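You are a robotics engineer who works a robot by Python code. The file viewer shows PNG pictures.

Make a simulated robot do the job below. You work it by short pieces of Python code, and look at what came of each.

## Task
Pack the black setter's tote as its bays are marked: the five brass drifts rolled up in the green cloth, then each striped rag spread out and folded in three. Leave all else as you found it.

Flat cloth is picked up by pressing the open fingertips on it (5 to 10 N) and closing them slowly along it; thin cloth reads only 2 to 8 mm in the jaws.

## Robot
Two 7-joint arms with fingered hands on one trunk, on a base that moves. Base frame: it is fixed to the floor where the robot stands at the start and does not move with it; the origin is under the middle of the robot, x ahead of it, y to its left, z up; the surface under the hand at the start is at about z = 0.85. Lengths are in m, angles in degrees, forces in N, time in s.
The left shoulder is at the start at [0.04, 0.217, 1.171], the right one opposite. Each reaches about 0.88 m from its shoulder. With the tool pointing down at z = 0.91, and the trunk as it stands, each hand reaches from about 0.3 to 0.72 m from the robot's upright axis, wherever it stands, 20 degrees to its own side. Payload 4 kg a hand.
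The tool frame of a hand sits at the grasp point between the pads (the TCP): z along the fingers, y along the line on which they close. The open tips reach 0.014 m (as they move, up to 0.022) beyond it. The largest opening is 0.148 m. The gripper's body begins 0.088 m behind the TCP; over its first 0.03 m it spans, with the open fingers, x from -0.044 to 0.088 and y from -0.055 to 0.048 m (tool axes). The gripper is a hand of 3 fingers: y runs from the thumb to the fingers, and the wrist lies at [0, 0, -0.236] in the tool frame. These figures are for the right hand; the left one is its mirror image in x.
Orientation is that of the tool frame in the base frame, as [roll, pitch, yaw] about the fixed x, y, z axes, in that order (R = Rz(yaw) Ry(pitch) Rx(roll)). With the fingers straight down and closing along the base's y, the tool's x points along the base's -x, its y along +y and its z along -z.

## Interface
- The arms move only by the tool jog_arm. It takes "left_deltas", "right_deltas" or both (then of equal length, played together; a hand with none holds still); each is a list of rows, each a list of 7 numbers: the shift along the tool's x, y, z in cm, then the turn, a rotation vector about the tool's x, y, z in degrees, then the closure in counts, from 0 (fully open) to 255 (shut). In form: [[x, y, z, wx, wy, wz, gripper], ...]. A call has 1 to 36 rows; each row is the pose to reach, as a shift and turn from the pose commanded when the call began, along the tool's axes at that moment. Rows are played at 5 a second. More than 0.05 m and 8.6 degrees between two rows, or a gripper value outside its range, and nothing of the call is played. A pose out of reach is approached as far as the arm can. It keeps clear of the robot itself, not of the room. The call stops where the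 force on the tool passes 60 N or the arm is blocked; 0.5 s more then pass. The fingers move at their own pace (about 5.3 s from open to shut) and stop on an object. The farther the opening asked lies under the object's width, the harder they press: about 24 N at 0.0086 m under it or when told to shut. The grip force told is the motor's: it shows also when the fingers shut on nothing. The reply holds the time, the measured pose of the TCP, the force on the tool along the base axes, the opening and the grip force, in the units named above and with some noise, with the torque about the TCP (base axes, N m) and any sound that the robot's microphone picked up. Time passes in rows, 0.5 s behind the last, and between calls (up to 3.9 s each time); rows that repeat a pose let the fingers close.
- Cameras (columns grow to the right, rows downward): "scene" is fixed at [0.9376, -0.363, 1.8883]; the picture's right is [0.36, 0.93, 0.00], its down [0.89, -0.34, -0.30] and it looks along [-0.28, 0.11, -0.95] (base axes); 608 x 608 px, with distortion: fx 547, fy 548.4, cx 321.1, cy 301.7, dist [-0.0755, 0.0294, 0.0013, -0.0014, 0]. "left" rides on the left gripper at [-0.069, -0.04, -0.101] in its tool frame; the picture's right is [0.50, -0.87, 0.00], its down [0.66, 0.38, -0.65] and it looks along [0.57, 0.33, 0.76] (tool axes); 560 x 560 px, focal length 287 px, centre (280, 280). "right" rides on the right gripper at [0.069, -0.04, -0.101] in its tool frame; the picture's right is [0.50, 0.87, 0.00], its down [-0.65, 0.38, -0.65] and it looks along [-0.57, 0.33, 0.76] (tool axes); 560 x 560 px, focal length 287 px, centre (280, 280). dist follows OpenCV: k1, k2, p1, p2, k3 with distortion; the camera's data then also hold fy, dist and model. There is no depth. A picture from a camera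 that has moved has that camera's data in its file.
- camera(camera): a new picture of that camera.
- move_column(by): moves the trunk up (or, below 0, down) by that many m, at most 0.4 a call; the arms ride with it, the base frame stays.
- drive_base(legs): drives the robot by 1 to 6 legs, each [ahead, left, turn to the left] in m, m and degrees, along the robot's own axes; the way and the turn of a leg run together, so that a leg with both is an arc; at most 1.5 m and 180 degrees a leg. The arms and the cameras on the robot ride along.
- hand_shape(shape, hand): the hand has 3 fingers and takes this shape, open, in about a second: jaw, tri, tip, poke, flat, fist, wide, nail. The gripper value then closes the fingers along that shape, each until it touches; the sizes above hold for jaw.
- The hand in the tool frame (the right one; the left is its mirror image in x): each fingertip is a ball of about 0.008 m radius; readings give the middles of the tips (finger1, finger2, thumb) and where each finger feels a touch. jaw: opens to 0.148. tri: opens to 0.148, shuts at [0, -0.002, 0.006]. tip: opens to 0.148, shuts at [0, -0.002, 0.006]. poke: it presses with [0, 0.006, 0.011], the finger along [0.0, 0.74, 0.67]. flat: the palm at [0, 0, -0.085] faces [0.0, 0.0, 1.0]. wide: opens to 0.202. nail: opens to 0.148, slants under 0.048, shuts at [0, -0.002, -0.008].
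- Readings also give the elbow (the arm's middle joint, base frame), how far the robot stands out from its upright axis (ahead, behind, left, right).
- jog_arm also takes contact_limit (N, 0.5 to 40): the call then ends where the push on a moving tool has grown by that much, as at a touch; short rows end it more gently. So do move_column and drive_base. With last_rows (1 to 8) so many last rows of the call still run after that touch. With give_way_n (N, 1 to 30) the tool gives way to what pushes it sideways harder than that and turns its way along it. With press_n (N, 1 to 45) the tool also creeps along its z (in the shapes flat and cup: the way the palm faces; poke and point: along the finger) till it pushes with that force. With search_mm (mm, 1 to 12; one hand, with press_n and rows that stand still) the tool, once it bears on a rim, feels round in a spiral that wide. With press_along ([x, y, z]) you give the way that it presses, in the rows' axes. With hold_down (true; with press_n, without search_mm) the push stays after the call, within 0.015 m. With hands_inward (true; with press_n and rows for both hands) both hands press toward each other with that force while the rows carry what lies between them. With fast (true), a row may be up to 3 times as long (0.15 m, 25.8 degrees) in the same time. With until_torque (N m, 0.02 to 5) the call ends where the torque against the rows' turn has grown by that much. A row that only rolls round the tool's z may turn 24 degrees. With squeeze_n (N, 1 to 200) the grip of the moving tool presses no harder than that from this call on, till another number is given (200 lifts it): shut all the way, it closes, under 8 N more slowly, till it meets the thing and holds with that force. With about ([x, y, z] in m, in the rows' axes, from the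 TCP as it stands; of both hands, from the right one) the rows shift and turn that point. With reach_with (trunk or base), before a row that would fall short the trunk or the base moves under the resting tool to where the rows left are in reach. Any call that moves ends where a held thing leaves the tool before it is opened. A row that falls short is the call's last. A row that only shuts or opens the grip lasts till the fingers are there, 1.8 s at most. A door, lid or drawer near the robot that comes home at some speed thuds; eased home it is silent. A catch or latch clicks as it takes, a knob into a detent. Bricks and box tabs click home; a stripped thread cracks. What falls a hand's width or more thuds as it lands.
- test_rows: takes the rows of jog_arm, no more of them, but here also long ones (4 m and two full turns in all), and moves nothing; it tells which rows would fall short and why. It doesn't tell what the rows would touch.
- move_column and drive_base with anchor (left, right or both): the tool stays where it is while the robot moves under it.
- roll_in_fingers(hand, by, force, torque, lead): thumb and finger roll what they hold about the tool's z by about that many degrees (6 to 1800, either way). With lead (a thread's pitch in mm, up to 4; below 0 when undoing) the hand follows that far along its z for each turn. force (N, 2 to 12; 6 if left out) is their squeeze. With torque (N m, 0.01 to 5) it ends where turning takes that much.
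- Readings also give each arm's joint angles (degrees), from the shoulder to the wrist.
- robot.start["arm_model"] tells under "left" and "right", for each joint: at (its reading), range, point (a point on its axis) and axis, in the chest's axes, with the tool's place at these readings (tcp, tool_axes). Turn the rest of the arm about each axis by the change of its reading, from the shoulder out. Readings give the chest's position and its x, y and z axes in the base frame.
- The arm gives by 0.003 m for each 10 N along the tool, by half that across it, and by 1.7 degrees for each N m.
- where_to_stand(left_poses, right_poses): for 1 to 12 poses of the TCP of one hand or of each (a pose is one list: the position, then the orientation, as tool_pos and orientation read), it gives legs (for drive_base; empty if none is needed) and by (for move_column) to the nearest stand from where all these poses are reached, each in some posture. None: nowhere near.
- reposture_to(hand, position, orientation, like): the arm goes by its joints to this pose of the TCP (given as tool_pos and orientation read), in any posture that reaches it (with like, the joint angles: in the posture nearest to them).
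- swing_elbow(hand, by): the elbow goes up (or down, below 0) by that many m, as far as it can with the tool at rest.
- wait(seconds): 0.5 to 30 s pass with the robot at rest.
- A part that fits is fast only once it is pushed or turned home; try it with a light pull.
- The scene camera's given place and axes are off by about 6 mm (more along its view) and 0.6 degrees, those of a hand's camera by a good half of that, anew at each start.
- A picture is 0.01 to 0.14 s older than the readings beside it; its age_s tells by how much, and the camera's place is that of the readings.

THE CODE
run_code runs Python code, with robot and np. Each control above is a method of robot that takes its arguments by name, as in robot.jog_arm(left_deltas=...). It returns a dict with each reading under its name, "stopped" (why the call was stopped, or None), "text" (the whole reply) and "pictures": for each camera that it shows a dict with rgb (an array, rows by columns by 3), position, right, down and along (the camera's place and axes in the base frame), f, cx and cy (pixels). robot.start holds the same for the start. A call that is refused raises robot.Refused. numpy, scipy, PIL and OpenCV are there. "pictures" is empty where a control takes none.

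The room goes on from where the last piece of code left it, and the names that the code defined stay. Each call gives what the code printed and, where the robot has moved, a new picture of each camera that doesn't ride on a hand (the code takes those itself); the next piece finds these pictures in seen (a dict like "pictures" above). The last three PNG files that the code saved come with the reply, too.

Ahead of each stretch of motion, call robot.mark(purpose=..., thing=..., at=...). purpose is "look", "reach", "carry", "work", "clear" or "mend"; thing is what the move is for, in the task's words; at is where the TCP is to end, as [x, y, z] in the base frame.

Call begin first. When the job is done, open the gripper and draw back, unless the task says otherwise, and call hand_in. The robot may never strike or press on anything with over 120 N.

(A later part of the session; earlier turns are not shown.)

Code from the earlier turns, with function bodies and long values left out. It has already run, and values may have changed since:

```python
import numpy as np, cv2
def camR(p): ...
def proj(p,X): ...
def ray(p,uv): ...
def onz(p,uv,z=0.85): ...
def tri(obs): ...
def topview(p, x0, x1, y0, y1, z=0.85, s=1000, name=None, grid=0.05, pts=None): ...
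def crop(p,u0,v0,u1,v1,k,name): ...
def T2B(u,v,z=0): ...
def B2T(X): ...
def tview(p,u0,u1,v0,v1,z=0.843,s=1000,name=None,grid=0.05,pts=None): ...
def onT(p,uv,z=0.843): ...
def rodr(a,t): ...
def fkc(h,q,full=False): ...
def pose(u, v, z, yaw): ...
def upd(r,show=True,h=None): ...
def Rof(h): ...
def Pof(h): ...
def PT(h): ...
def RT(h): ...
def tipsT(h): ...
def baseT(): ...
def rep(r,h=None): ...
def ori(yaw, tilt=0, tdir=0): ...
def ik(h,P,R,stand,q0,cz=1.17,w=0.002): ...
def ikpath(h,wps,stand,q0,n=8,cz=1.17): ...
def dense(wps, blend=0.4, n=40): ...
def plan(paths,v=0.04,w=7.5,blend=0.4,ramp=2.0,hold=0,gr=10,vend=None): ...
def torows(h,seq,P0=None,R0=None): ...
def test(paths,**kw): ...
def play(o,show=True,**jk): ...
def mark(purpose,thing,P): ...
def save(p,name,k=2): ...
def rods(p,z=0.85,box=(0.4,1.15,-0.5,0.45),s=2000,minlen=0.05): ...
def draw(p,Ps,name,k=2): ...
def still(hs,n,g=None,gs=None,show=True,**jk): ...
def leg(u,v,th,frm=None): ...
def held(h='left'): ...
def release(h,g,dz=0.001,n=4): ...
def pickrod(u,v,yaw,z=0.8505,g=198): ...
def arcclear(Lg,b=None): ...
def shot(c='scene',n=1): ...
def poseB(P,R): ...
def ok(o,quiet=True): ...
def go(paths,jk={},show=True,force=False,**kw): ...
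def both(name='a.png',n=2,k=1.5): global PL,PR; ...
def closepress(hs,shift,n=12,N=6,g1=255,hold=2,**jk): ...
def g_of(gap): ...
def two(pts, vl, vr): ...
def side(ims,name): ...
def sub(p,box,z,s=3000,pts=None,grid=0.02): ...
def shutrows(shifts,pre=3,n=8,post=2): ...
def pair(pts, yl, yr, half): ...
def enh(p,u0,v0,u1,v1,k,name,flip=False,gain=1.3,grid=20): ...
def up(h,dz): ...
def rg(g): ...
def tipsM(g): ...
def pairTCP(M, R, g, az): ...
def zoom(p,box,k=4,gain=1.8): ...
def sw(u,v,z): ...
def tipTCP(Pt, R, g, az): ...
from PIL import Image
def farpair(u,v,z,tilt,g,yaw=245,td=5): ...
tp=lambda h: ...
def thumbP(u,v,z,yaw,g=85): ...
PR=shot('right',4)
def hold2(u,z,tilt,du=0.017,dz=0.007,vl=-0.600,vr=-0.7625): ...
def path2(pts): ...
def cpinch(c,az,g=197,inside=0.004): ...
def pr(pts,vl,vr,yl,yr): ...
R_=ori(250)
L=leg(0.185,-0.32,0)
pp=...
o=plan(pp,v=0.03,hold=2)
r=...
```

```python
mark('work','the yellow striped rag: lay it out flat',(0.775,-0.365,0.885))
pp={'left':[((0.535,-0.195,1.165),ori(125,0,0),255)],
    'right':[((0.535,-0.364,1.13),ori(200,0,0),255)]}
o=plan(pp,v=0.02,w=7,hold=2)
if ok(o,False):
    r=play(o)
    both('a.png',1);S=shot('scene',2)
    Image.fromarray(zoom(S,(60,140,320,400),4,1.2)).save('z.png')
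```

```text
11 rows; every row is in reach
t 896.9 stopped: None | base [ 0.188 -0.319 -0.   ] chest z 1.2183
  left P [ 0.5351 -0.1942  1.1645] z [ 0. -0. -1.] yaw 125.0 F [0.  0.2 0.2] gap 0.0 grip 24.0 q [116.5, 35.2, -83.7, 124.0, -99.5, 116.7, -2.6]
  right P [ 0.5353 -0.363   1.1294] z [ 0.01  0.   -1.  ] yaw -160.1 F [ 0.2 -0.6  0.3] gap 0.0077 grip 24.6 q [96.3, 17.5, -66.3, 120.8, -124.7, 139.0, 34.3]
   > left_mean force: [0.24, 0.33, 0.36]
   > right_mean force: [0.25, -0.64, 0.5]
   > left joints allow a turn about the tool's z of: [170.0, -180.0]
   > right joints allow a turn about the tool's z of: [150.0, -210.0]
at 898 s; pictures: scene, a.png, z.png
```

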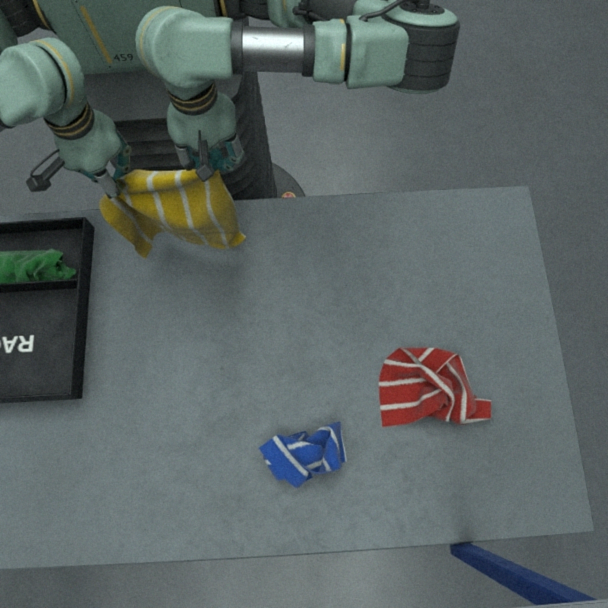

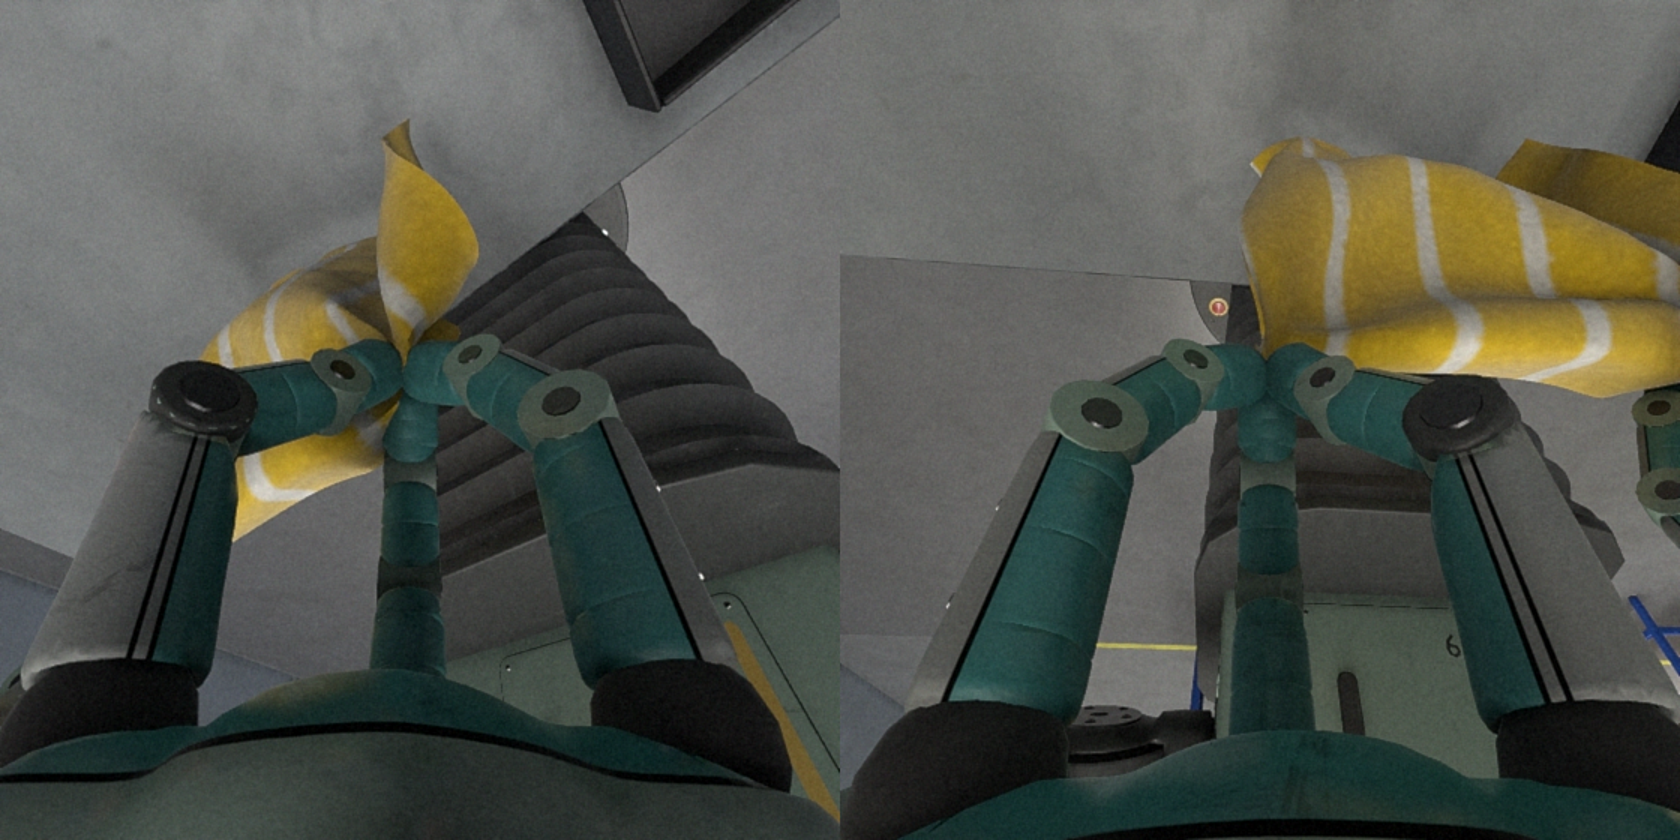

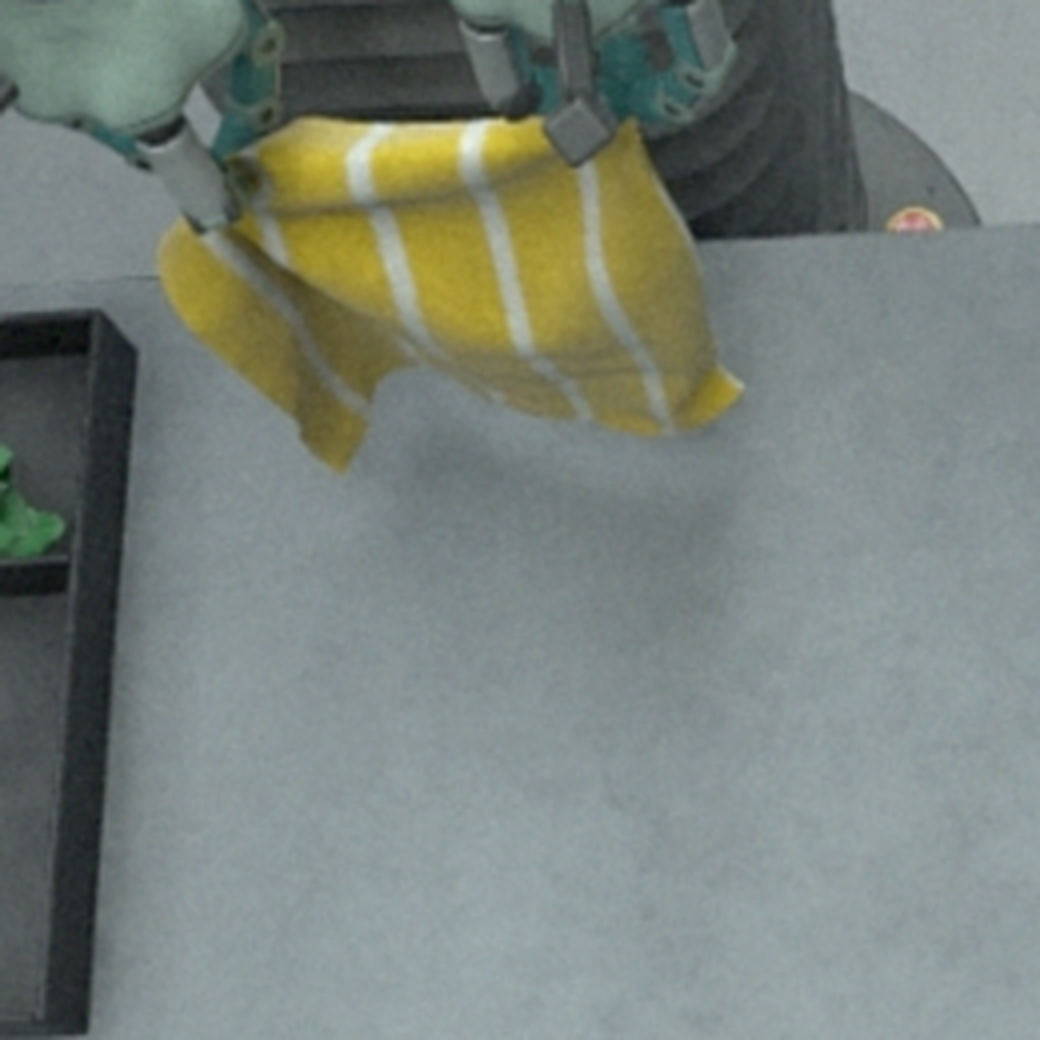

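```python
mark('work','the yellow striped rag: lay it out flat',(0.575,-0.364,0.89))
pp={'left':[((0.80,-0.195,1.165),ori(132,15,0),255),((0.78,-0.195,1.125),ori(135,14,0),255),((0.60,-0.195,0.96),ori(138,3,0),255),((0.55,-0.195,0.93),ori(138),255)],
    'right':[((0.80,-0.364,1.135),ori(200,15,0),255),((0.785,-0.364,1.095),ori(200,14,0),255),((0.625,-0.364,0.95),ori(205,3,0),255),((0.585,-0.364,0.935),ori(205),255)]}
o=plan(pp,v=[0.04,0.02,0.028,0.025],w=7,hold=1,blend=0.45)
if ok(o,False):
    r=play(o)
    both('a.png',1);S=shot('scene',3)
    tview(S,0.44,1.0,-0.6,0.0,z=0.853,s=1800,name='t.png')
```

```text
24 rows; every row is in reach
t 902.7 stopped: None | base [ 0.188 -0.319 -0.   ] chest z 1.2198
  left P [ 0.5496 -0.1942  0.9294] z [-0.01  0.   -1.  ] yaw 137.9 F [ 0.1 -0.5  0.7] gap 0.0 grip 24.1 q [88.1, 35.1, -99.3, 130.2, -128.9, 100.3, 22.8]
  right P [ 0.5842 -0.364   0.9348] z [-0. -0. -1.] yaw -155.1 F [ 0.3 -0.1  0.5] gap 0.0077 grip 23.6 q [77.0, 21.2, -83.5, 116.6, -140.8, 119.8, 28.2]
   > left joints allow a turn about the tool's z of: [210.0, -180.0]
   > right joints allow a turn about the tool's z of: [160.0, -220.0]
at 903 s; pictures: scene, a.png, t.png
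```

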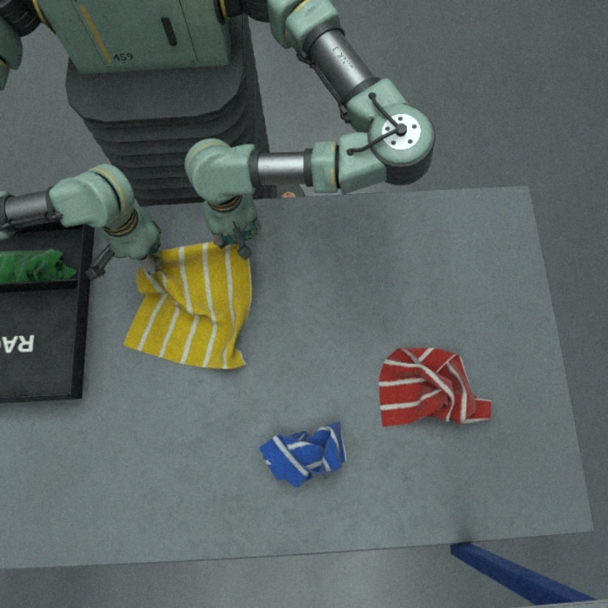

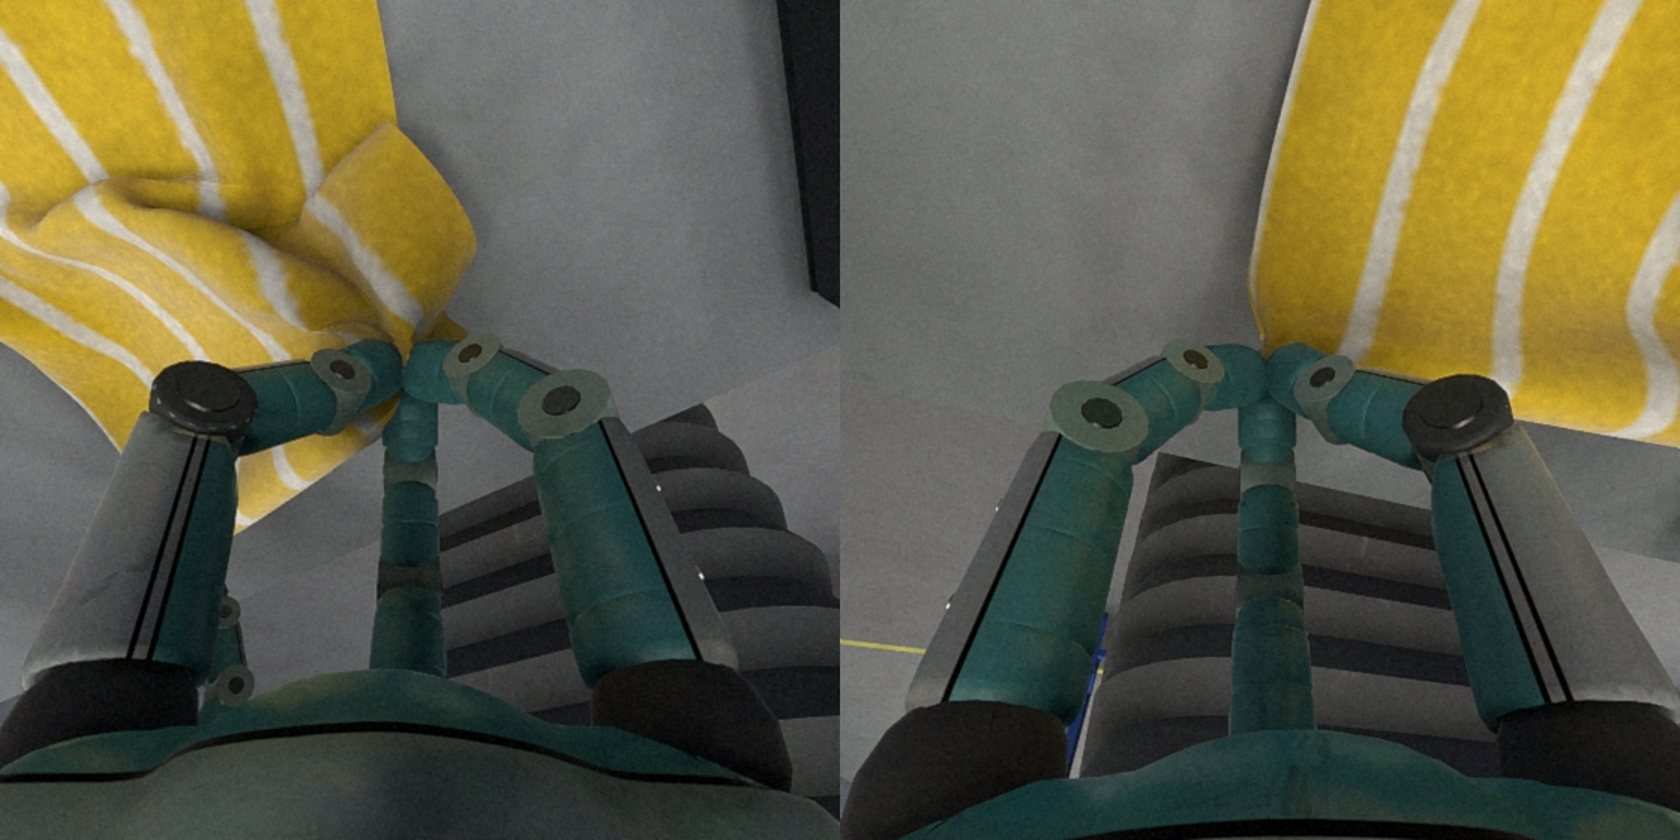

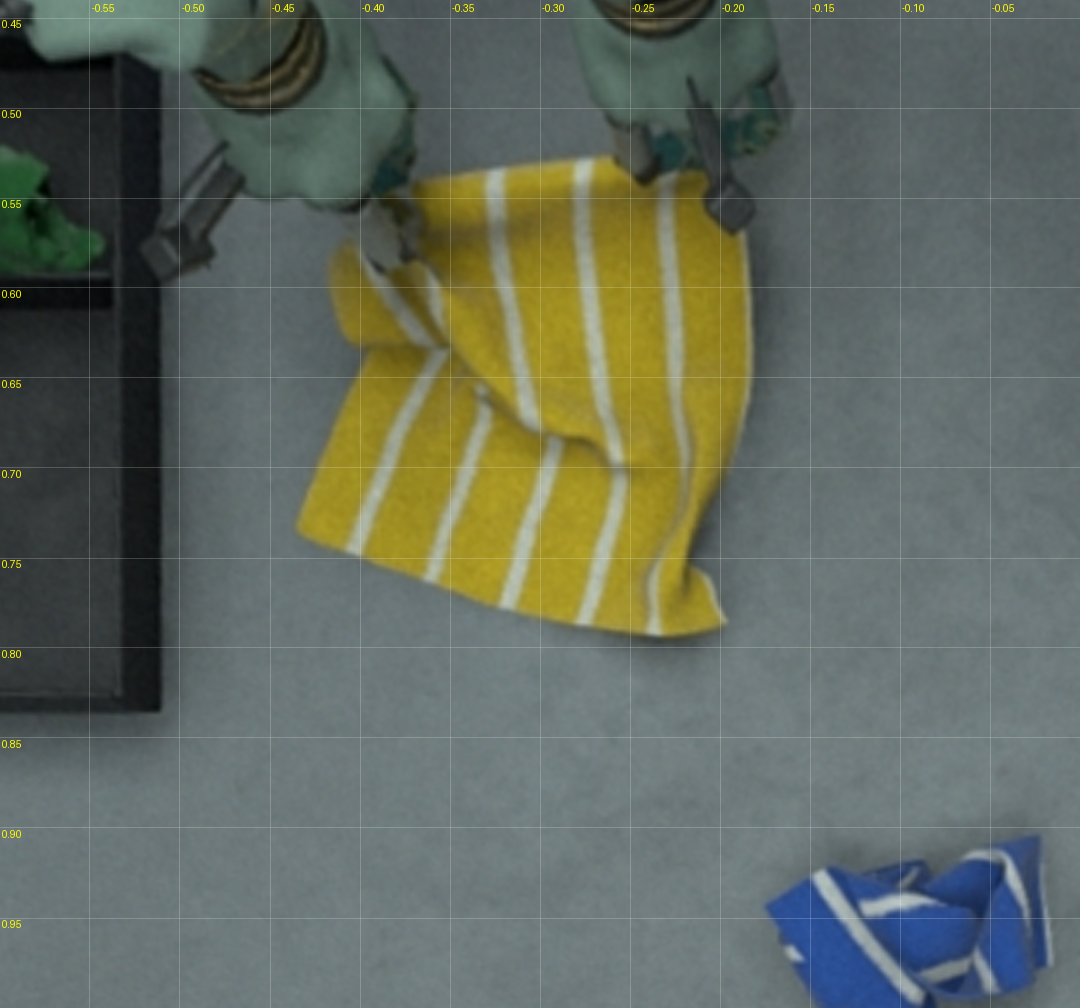

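```python
for z in (0.86,0.87,0.885,0.90): print(z,onT(PR,(296.7,210),z).round(3),onT(PR,(311,224),z).round(3))
pp={'left':[((0.515,-0.195,0.905),ori(138),255)],
    'right':[((0.525,-0.362,0.935),ori(225,20,-110),255)]}
o=plan(pp,v=0.012,w=5,hold=1)
if ok(o,False):
    r=play(o)
    both('a.png',1);S=shot('scene',3)
    tview(S,0.40,0.9,-0.6,0.0,z=0.853,s=1800,name='t.png')
```

```text
0.86 [[ 0.569 -0.367  0.86 ]] [[ 0.554 -0.369  0.86 ]]
0.87 [[ 0.574 -0.369  0.87 ]] [[ 0.56  -0.371  0.87 ]]
0.885 [[ 0.58  -0.373  0.885]] [[ 0.568 -0.375  0.885]]
0.9 [[ 0.587 -0.376  0.9  ]] [[ 0.576 -0.378  0.9  ]]
9 rows; every row is in reach
t 904.8 stopped: None | base [ 0.188 -0.319 -0.   ] chest z 1.2165
  left P [ 0.5149 -0.1946  0.9056] z [ 0.  0. -1.] yaw 137.8 F [-0.3  0.   0.6] gap 0.0 grip 24.0 q [84.8, 34.6, -101.3, 136.5, -135.0, 100.8, 30.1]
  right P [ 0.5249 -0.3616  0.9356] z [-0.12 -0.32 -0.94] yaw -136.4 F [ 0.1 -0.8  0. ] gap 0.0078 grip 24.0 q [84.3, 8.5, -95.0, 113.3, -132.9, 129.7, 14.4]
   > left joints allow a turn about the tool's z of: [170.0, -170.0]
   > right joints allow a turn about the tool's z of: [180.0, -200.0]
at 905 s; pictures: scene, a.png, t.png
```

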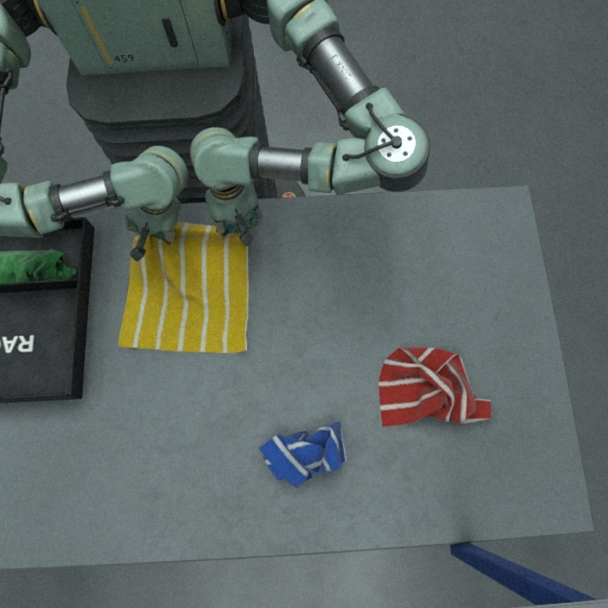

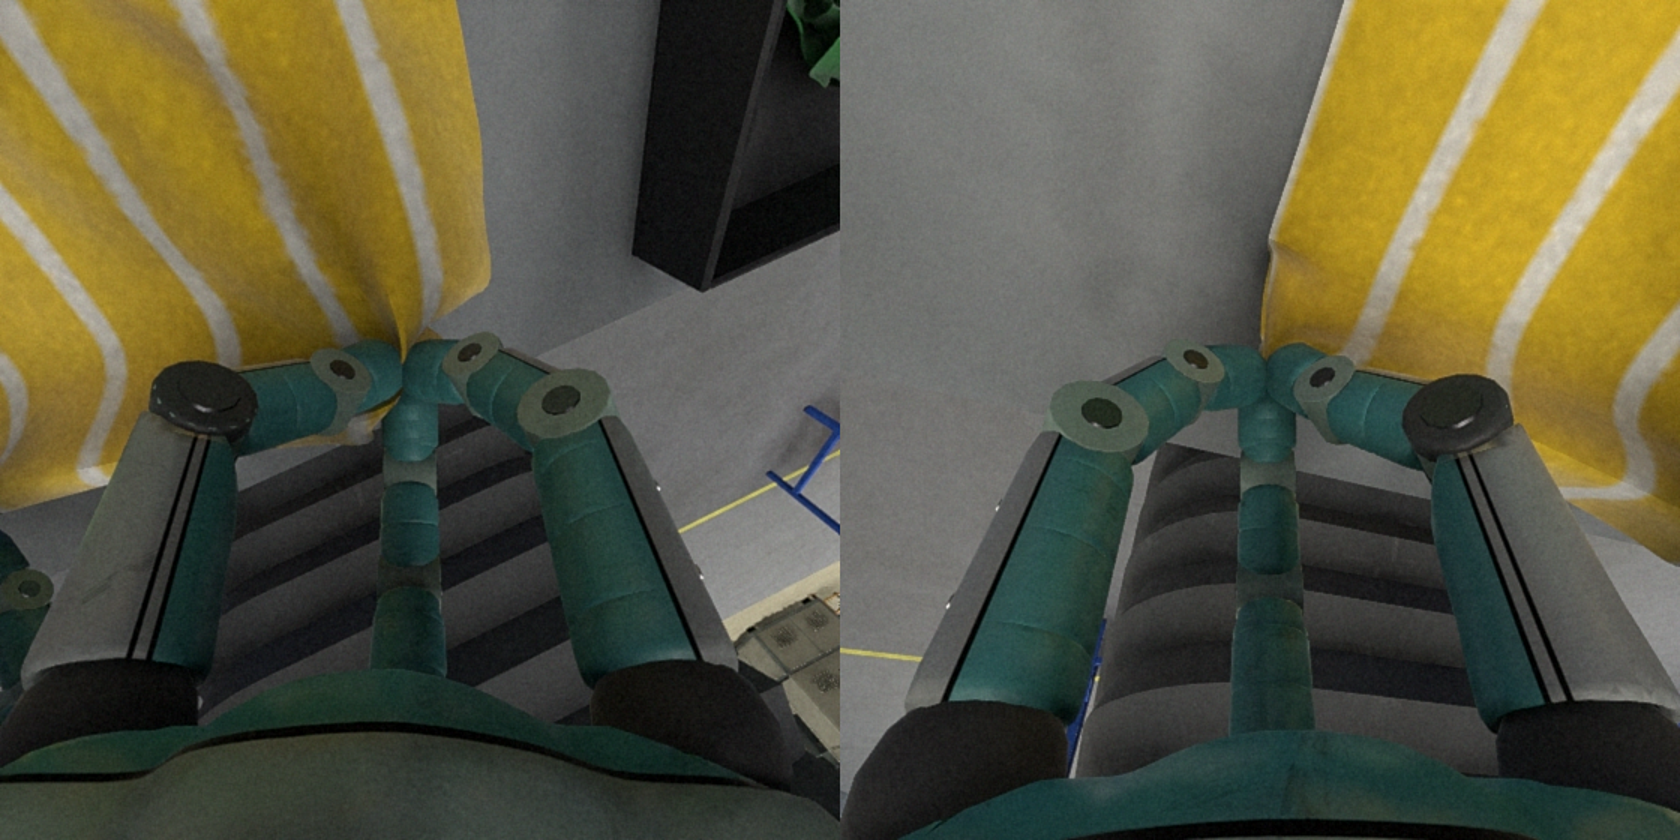

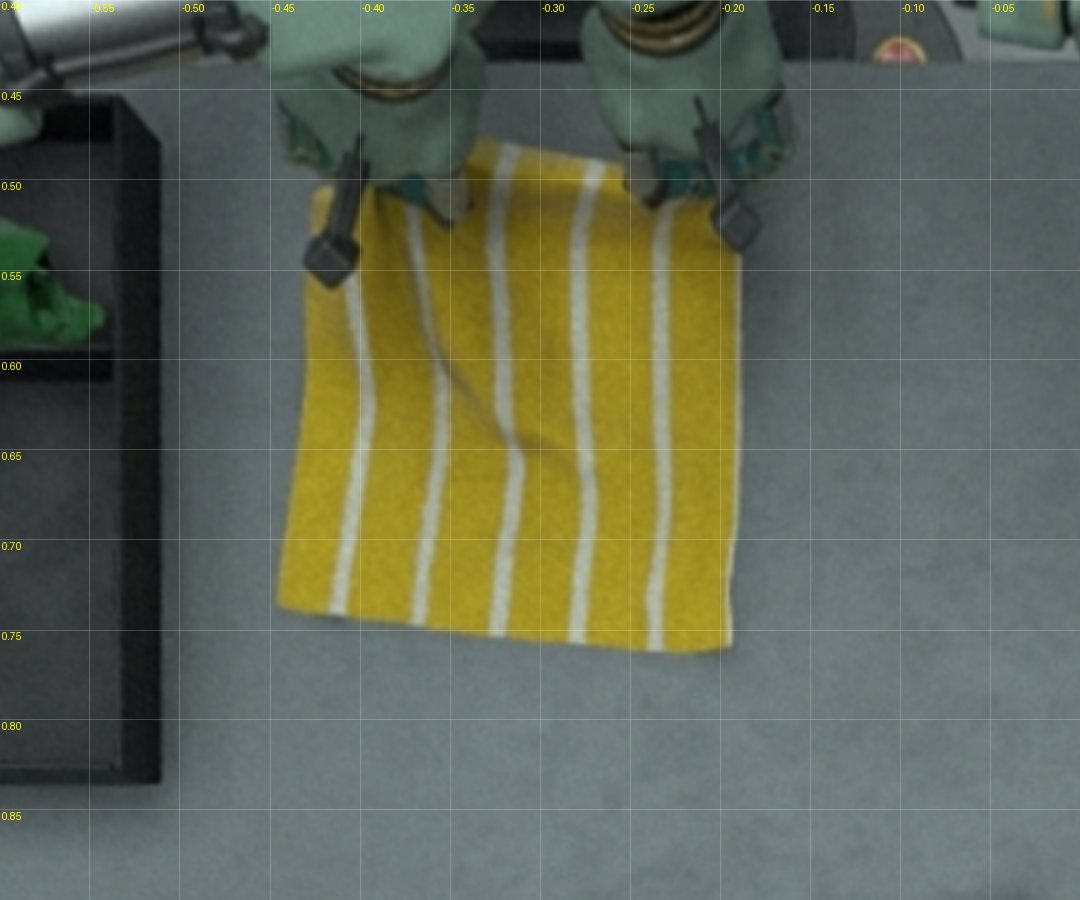

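```python
pp={'left':[((0.519,-0.191,0.897),ori(138),255),((0.545,-0.17,0.886),ori(138),255),((0.555,-0.162,0.88),ori(138),255)],
    'right':[((0.529,-0.358,0.918),ori(225,20,-115),255),((0.558,-0.337,0.897),ori(228,20,-120),255),((0.572,-0.327,0.882),ori(230,18,-125),255)]}
o=plan(pp,v=0.012,w=5,hold=1)
if ok(o,False):
    r=play(o)
    both('a.png',1);S=shot('scene',3)
    tview(S,0.40,0.9,-0.6,0.0,z=0.853,s=1800,name='t.png')
```

```text
10 rows; every row is in reach
t 907.0 stopped: None | base [ 0.188 -0.319 -0.   ] chest z 1.2165
  left P [ 0.5544 -0.1612  0.8792] z [-0.  0. -1.] yaw 138.3 F [-0.7 -0.1  1. ] gap 0.0 grip 23.7 q [83.3, 40.3, -103.4, 128.7, -134.3, 95.3, 20.1]
  right P [ 0.5722 -0.3268  0.8814] z [-0.17 -0.25 -0.95] yaw -130.4 F [ 0.1 -0.6  0.3] gap 0.0078 grip 24.2 q [79.9, 5.7, -97.5, 96.2, -131.7, 120.0, 1.0]
   > left joints allow a turn about the tool's z of: [220.0, -180.0]
   > right joints allow a turn about the tool's z of: [190.0, -180.0]
at 907 s; pictures: scene, a.png, t.png
```

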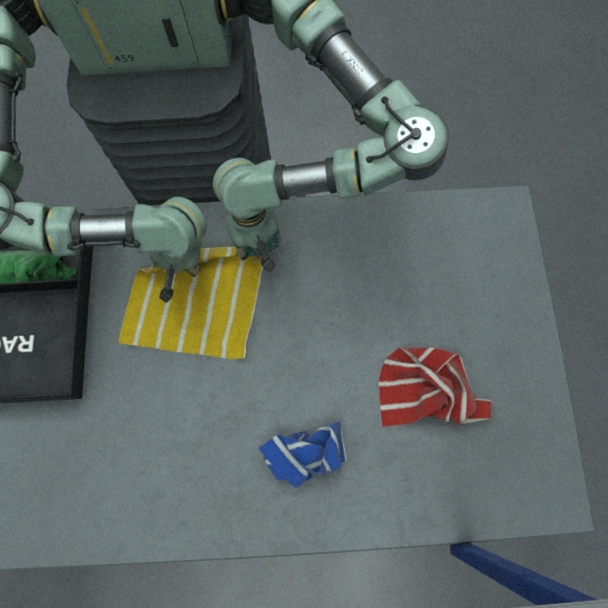

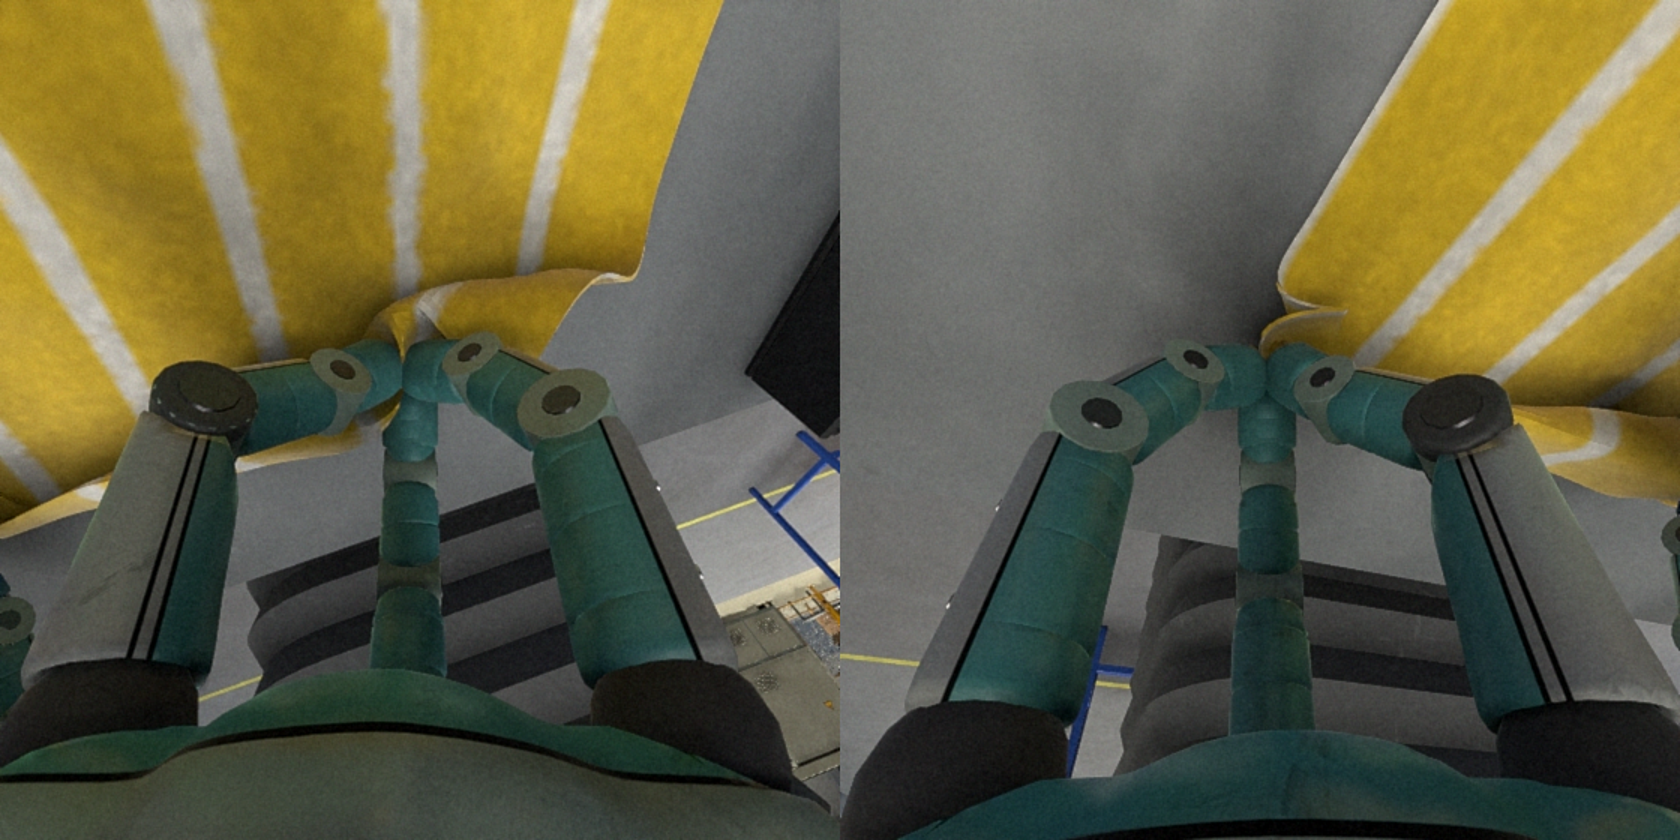

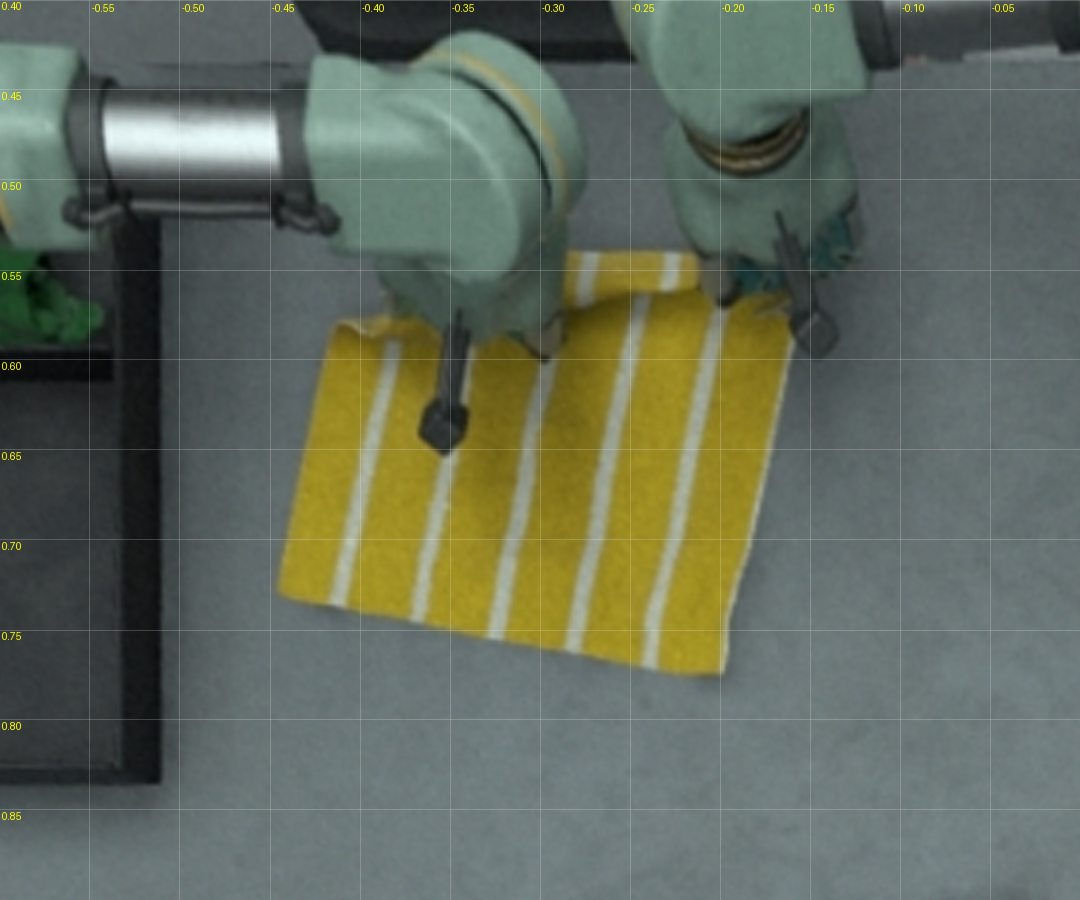

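```python
pp={'left':[((0.502,-0.168,0.879),ori(134),255)],
    'right':[((0.508,-0.342,0.882),ori(232,6,-125),255)]}
o=plan(pp,v=0.012,w=5,hold=0)
if ok(o,False):
    r=play(o)
    both('a.png',1);S=shot('scene',3)
    tview(S,0.40,0.9,-0.6,0.0,z=0.853,s=1800,name='t.png')
```

```text
8 rows; every row is in reach
t 909.1 stopped: None | base [ 0.188 -0.319 -0.   ] chest z 1.2199
  left P [ 0.5024 -0.1686  0.8795] z [-0. -0. -1.] yaw 134.2 F [0.8 0.1 0.4] gap 0.0 grip 24.3 q [81.5, 39.4, -105.3, 138.4, -140.0, 97.6, 26.0]
  right P [ 0.5086 -0.3422  0.8823] z [-0.07 -0.09 -0.99] yaw -127.9 F [ 0.3 -0.5  0.1] gap 0.0078 grip 23.9 q [73.9, 14.0, -93.4, 121.0, -141.7, 117.4, 15.9]
   > left joints allow a turn about the tool's z of: [230.0, -170.0]
   > right joints allow a turn about the tool's z of: [170.0, -210.0]
at 909 s; pictures: scene, a.png, t.png
```

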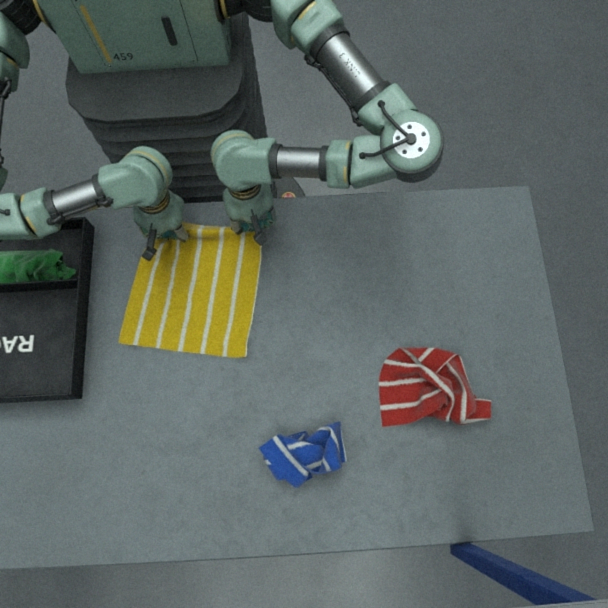

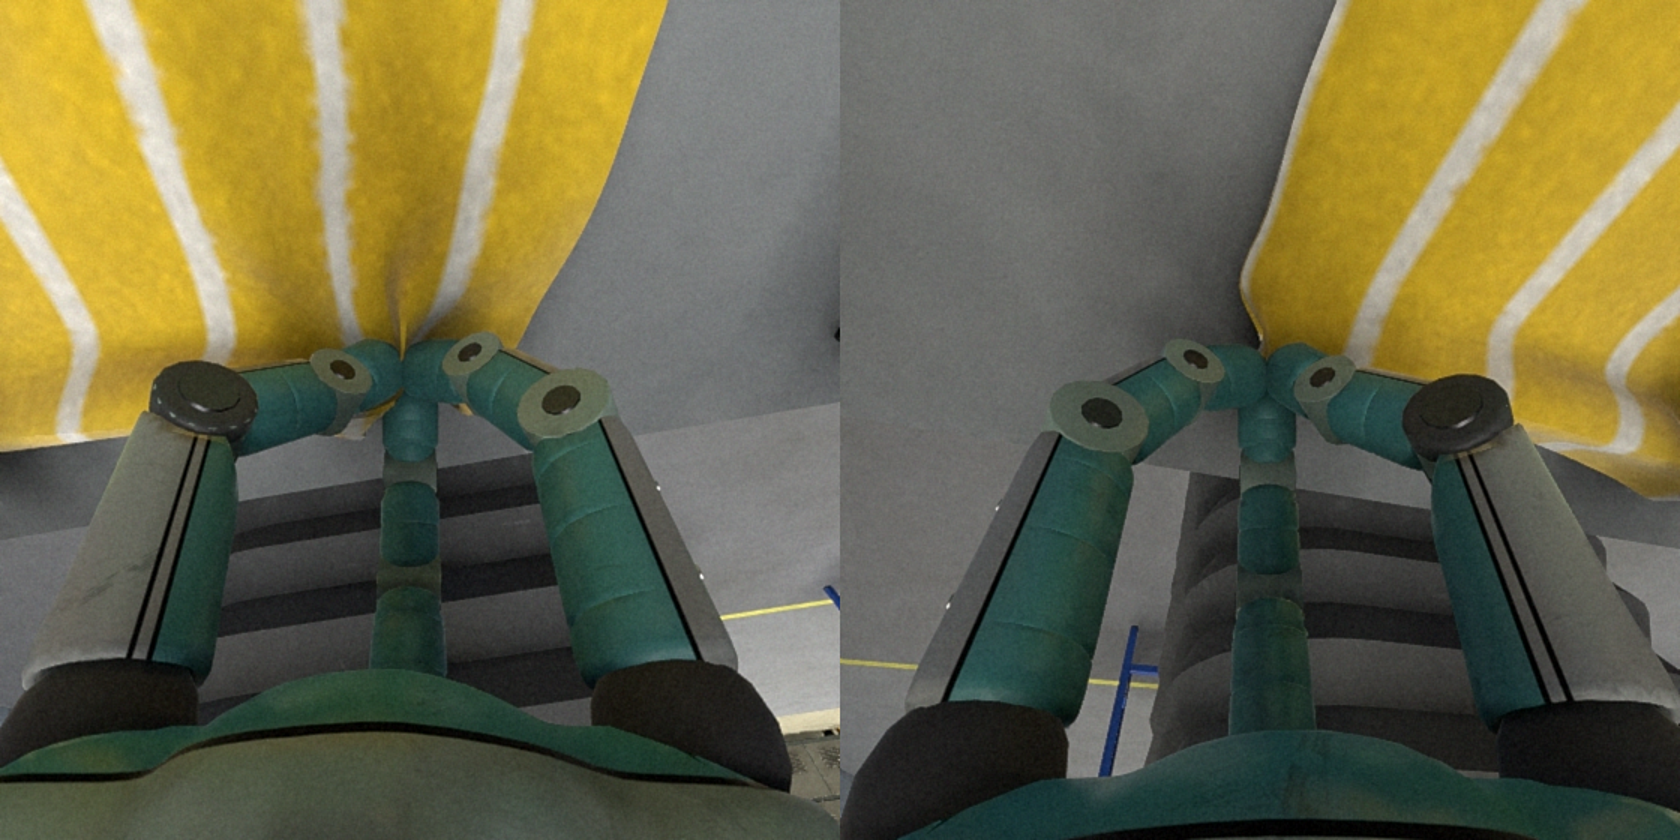

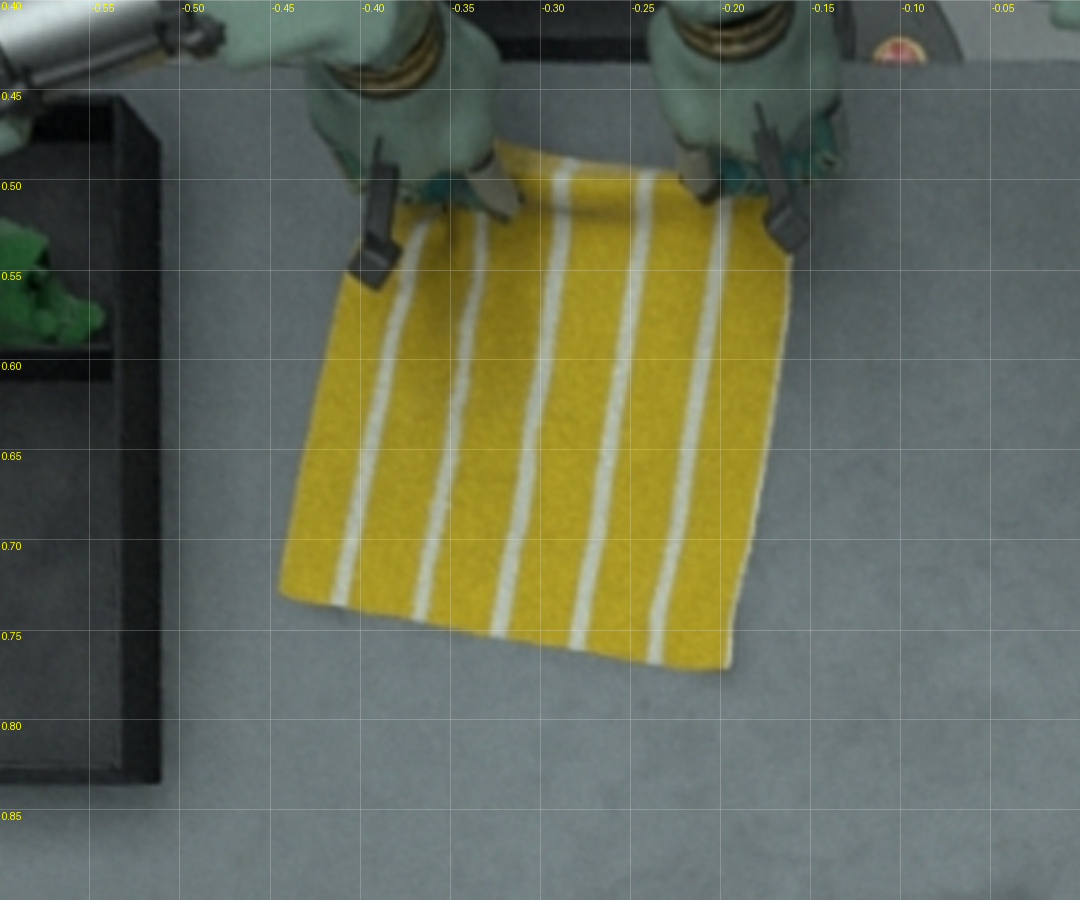

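```python
mark('clear','the yellow striped rag',(0.545,-0.39,0.93))
Pl=PT('left');Pr=PT('right');Rl=RT('left');Rr=RT('right')
o={'left':[(Pl+np.array([-0.006,0.006,-0.002])*f,Rl,g) for f,g in zip(np.linspace(0.15,1,7),(245,235,225,215,207,205,205))],
   'right':[(Pr+np.array([-0.008,-0.008,-0.002])*f,Rr,g) for f,g in zip(np.linspace(0.15,1,7),(240,228,218,208,200,196,196))]}
if ok(o):
    r=play(o,show=False);print(r['stopped'])
    Pl=PT('left');Pr=PT('right')
    r=go({'left':[(Pl+[0.003,0.003,0.035],ori(140),200),((0.575,-0.18,0.93),ori(200),190)],
          'right':[(Pr+[0.003,-0.005,0.035],ori(225),195),((0.54,-0.39,0.93),ori(140),190)]},v=0.025,w=8,hold=1)
    both('a.png',2);S=shot('scene',4)
    tview(S,0.40,0.9,-0.6,0.0,z=0.853,s=1800,name='t.png')
```

```text
None
t 914.2 stopped: None | base [ 0.188 -0.319 -0.   ] chest z 1.2195
  left P [ 0.5751 -0.1809  0.9298] z [-0.  0. -1.] yaw -160.3 F [-0.   0.7  0.4] gap 0.0364 grip 0.1 q [79.8, 37.7, -88.0, 125.7, -135.4, 111.4, 71.5]
  right P [ 0.5402 -0.3904  0.9294] z [ 0. -0. -1.] yaw 139.8 F [-0.1 -0.4  0.2] gap 0.0357 grip 0.1 q [72.4, 25.0, -80.9, 128.1, -146.8, 126.2, 96.1]
   > left joints allow a turn about the tool's z of: [260.0, -120.0]
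   > right joints allow a turn about the tool's z of: [90.0, -300.0]
at 914 s; pictures: scene, a.png, t.png
```

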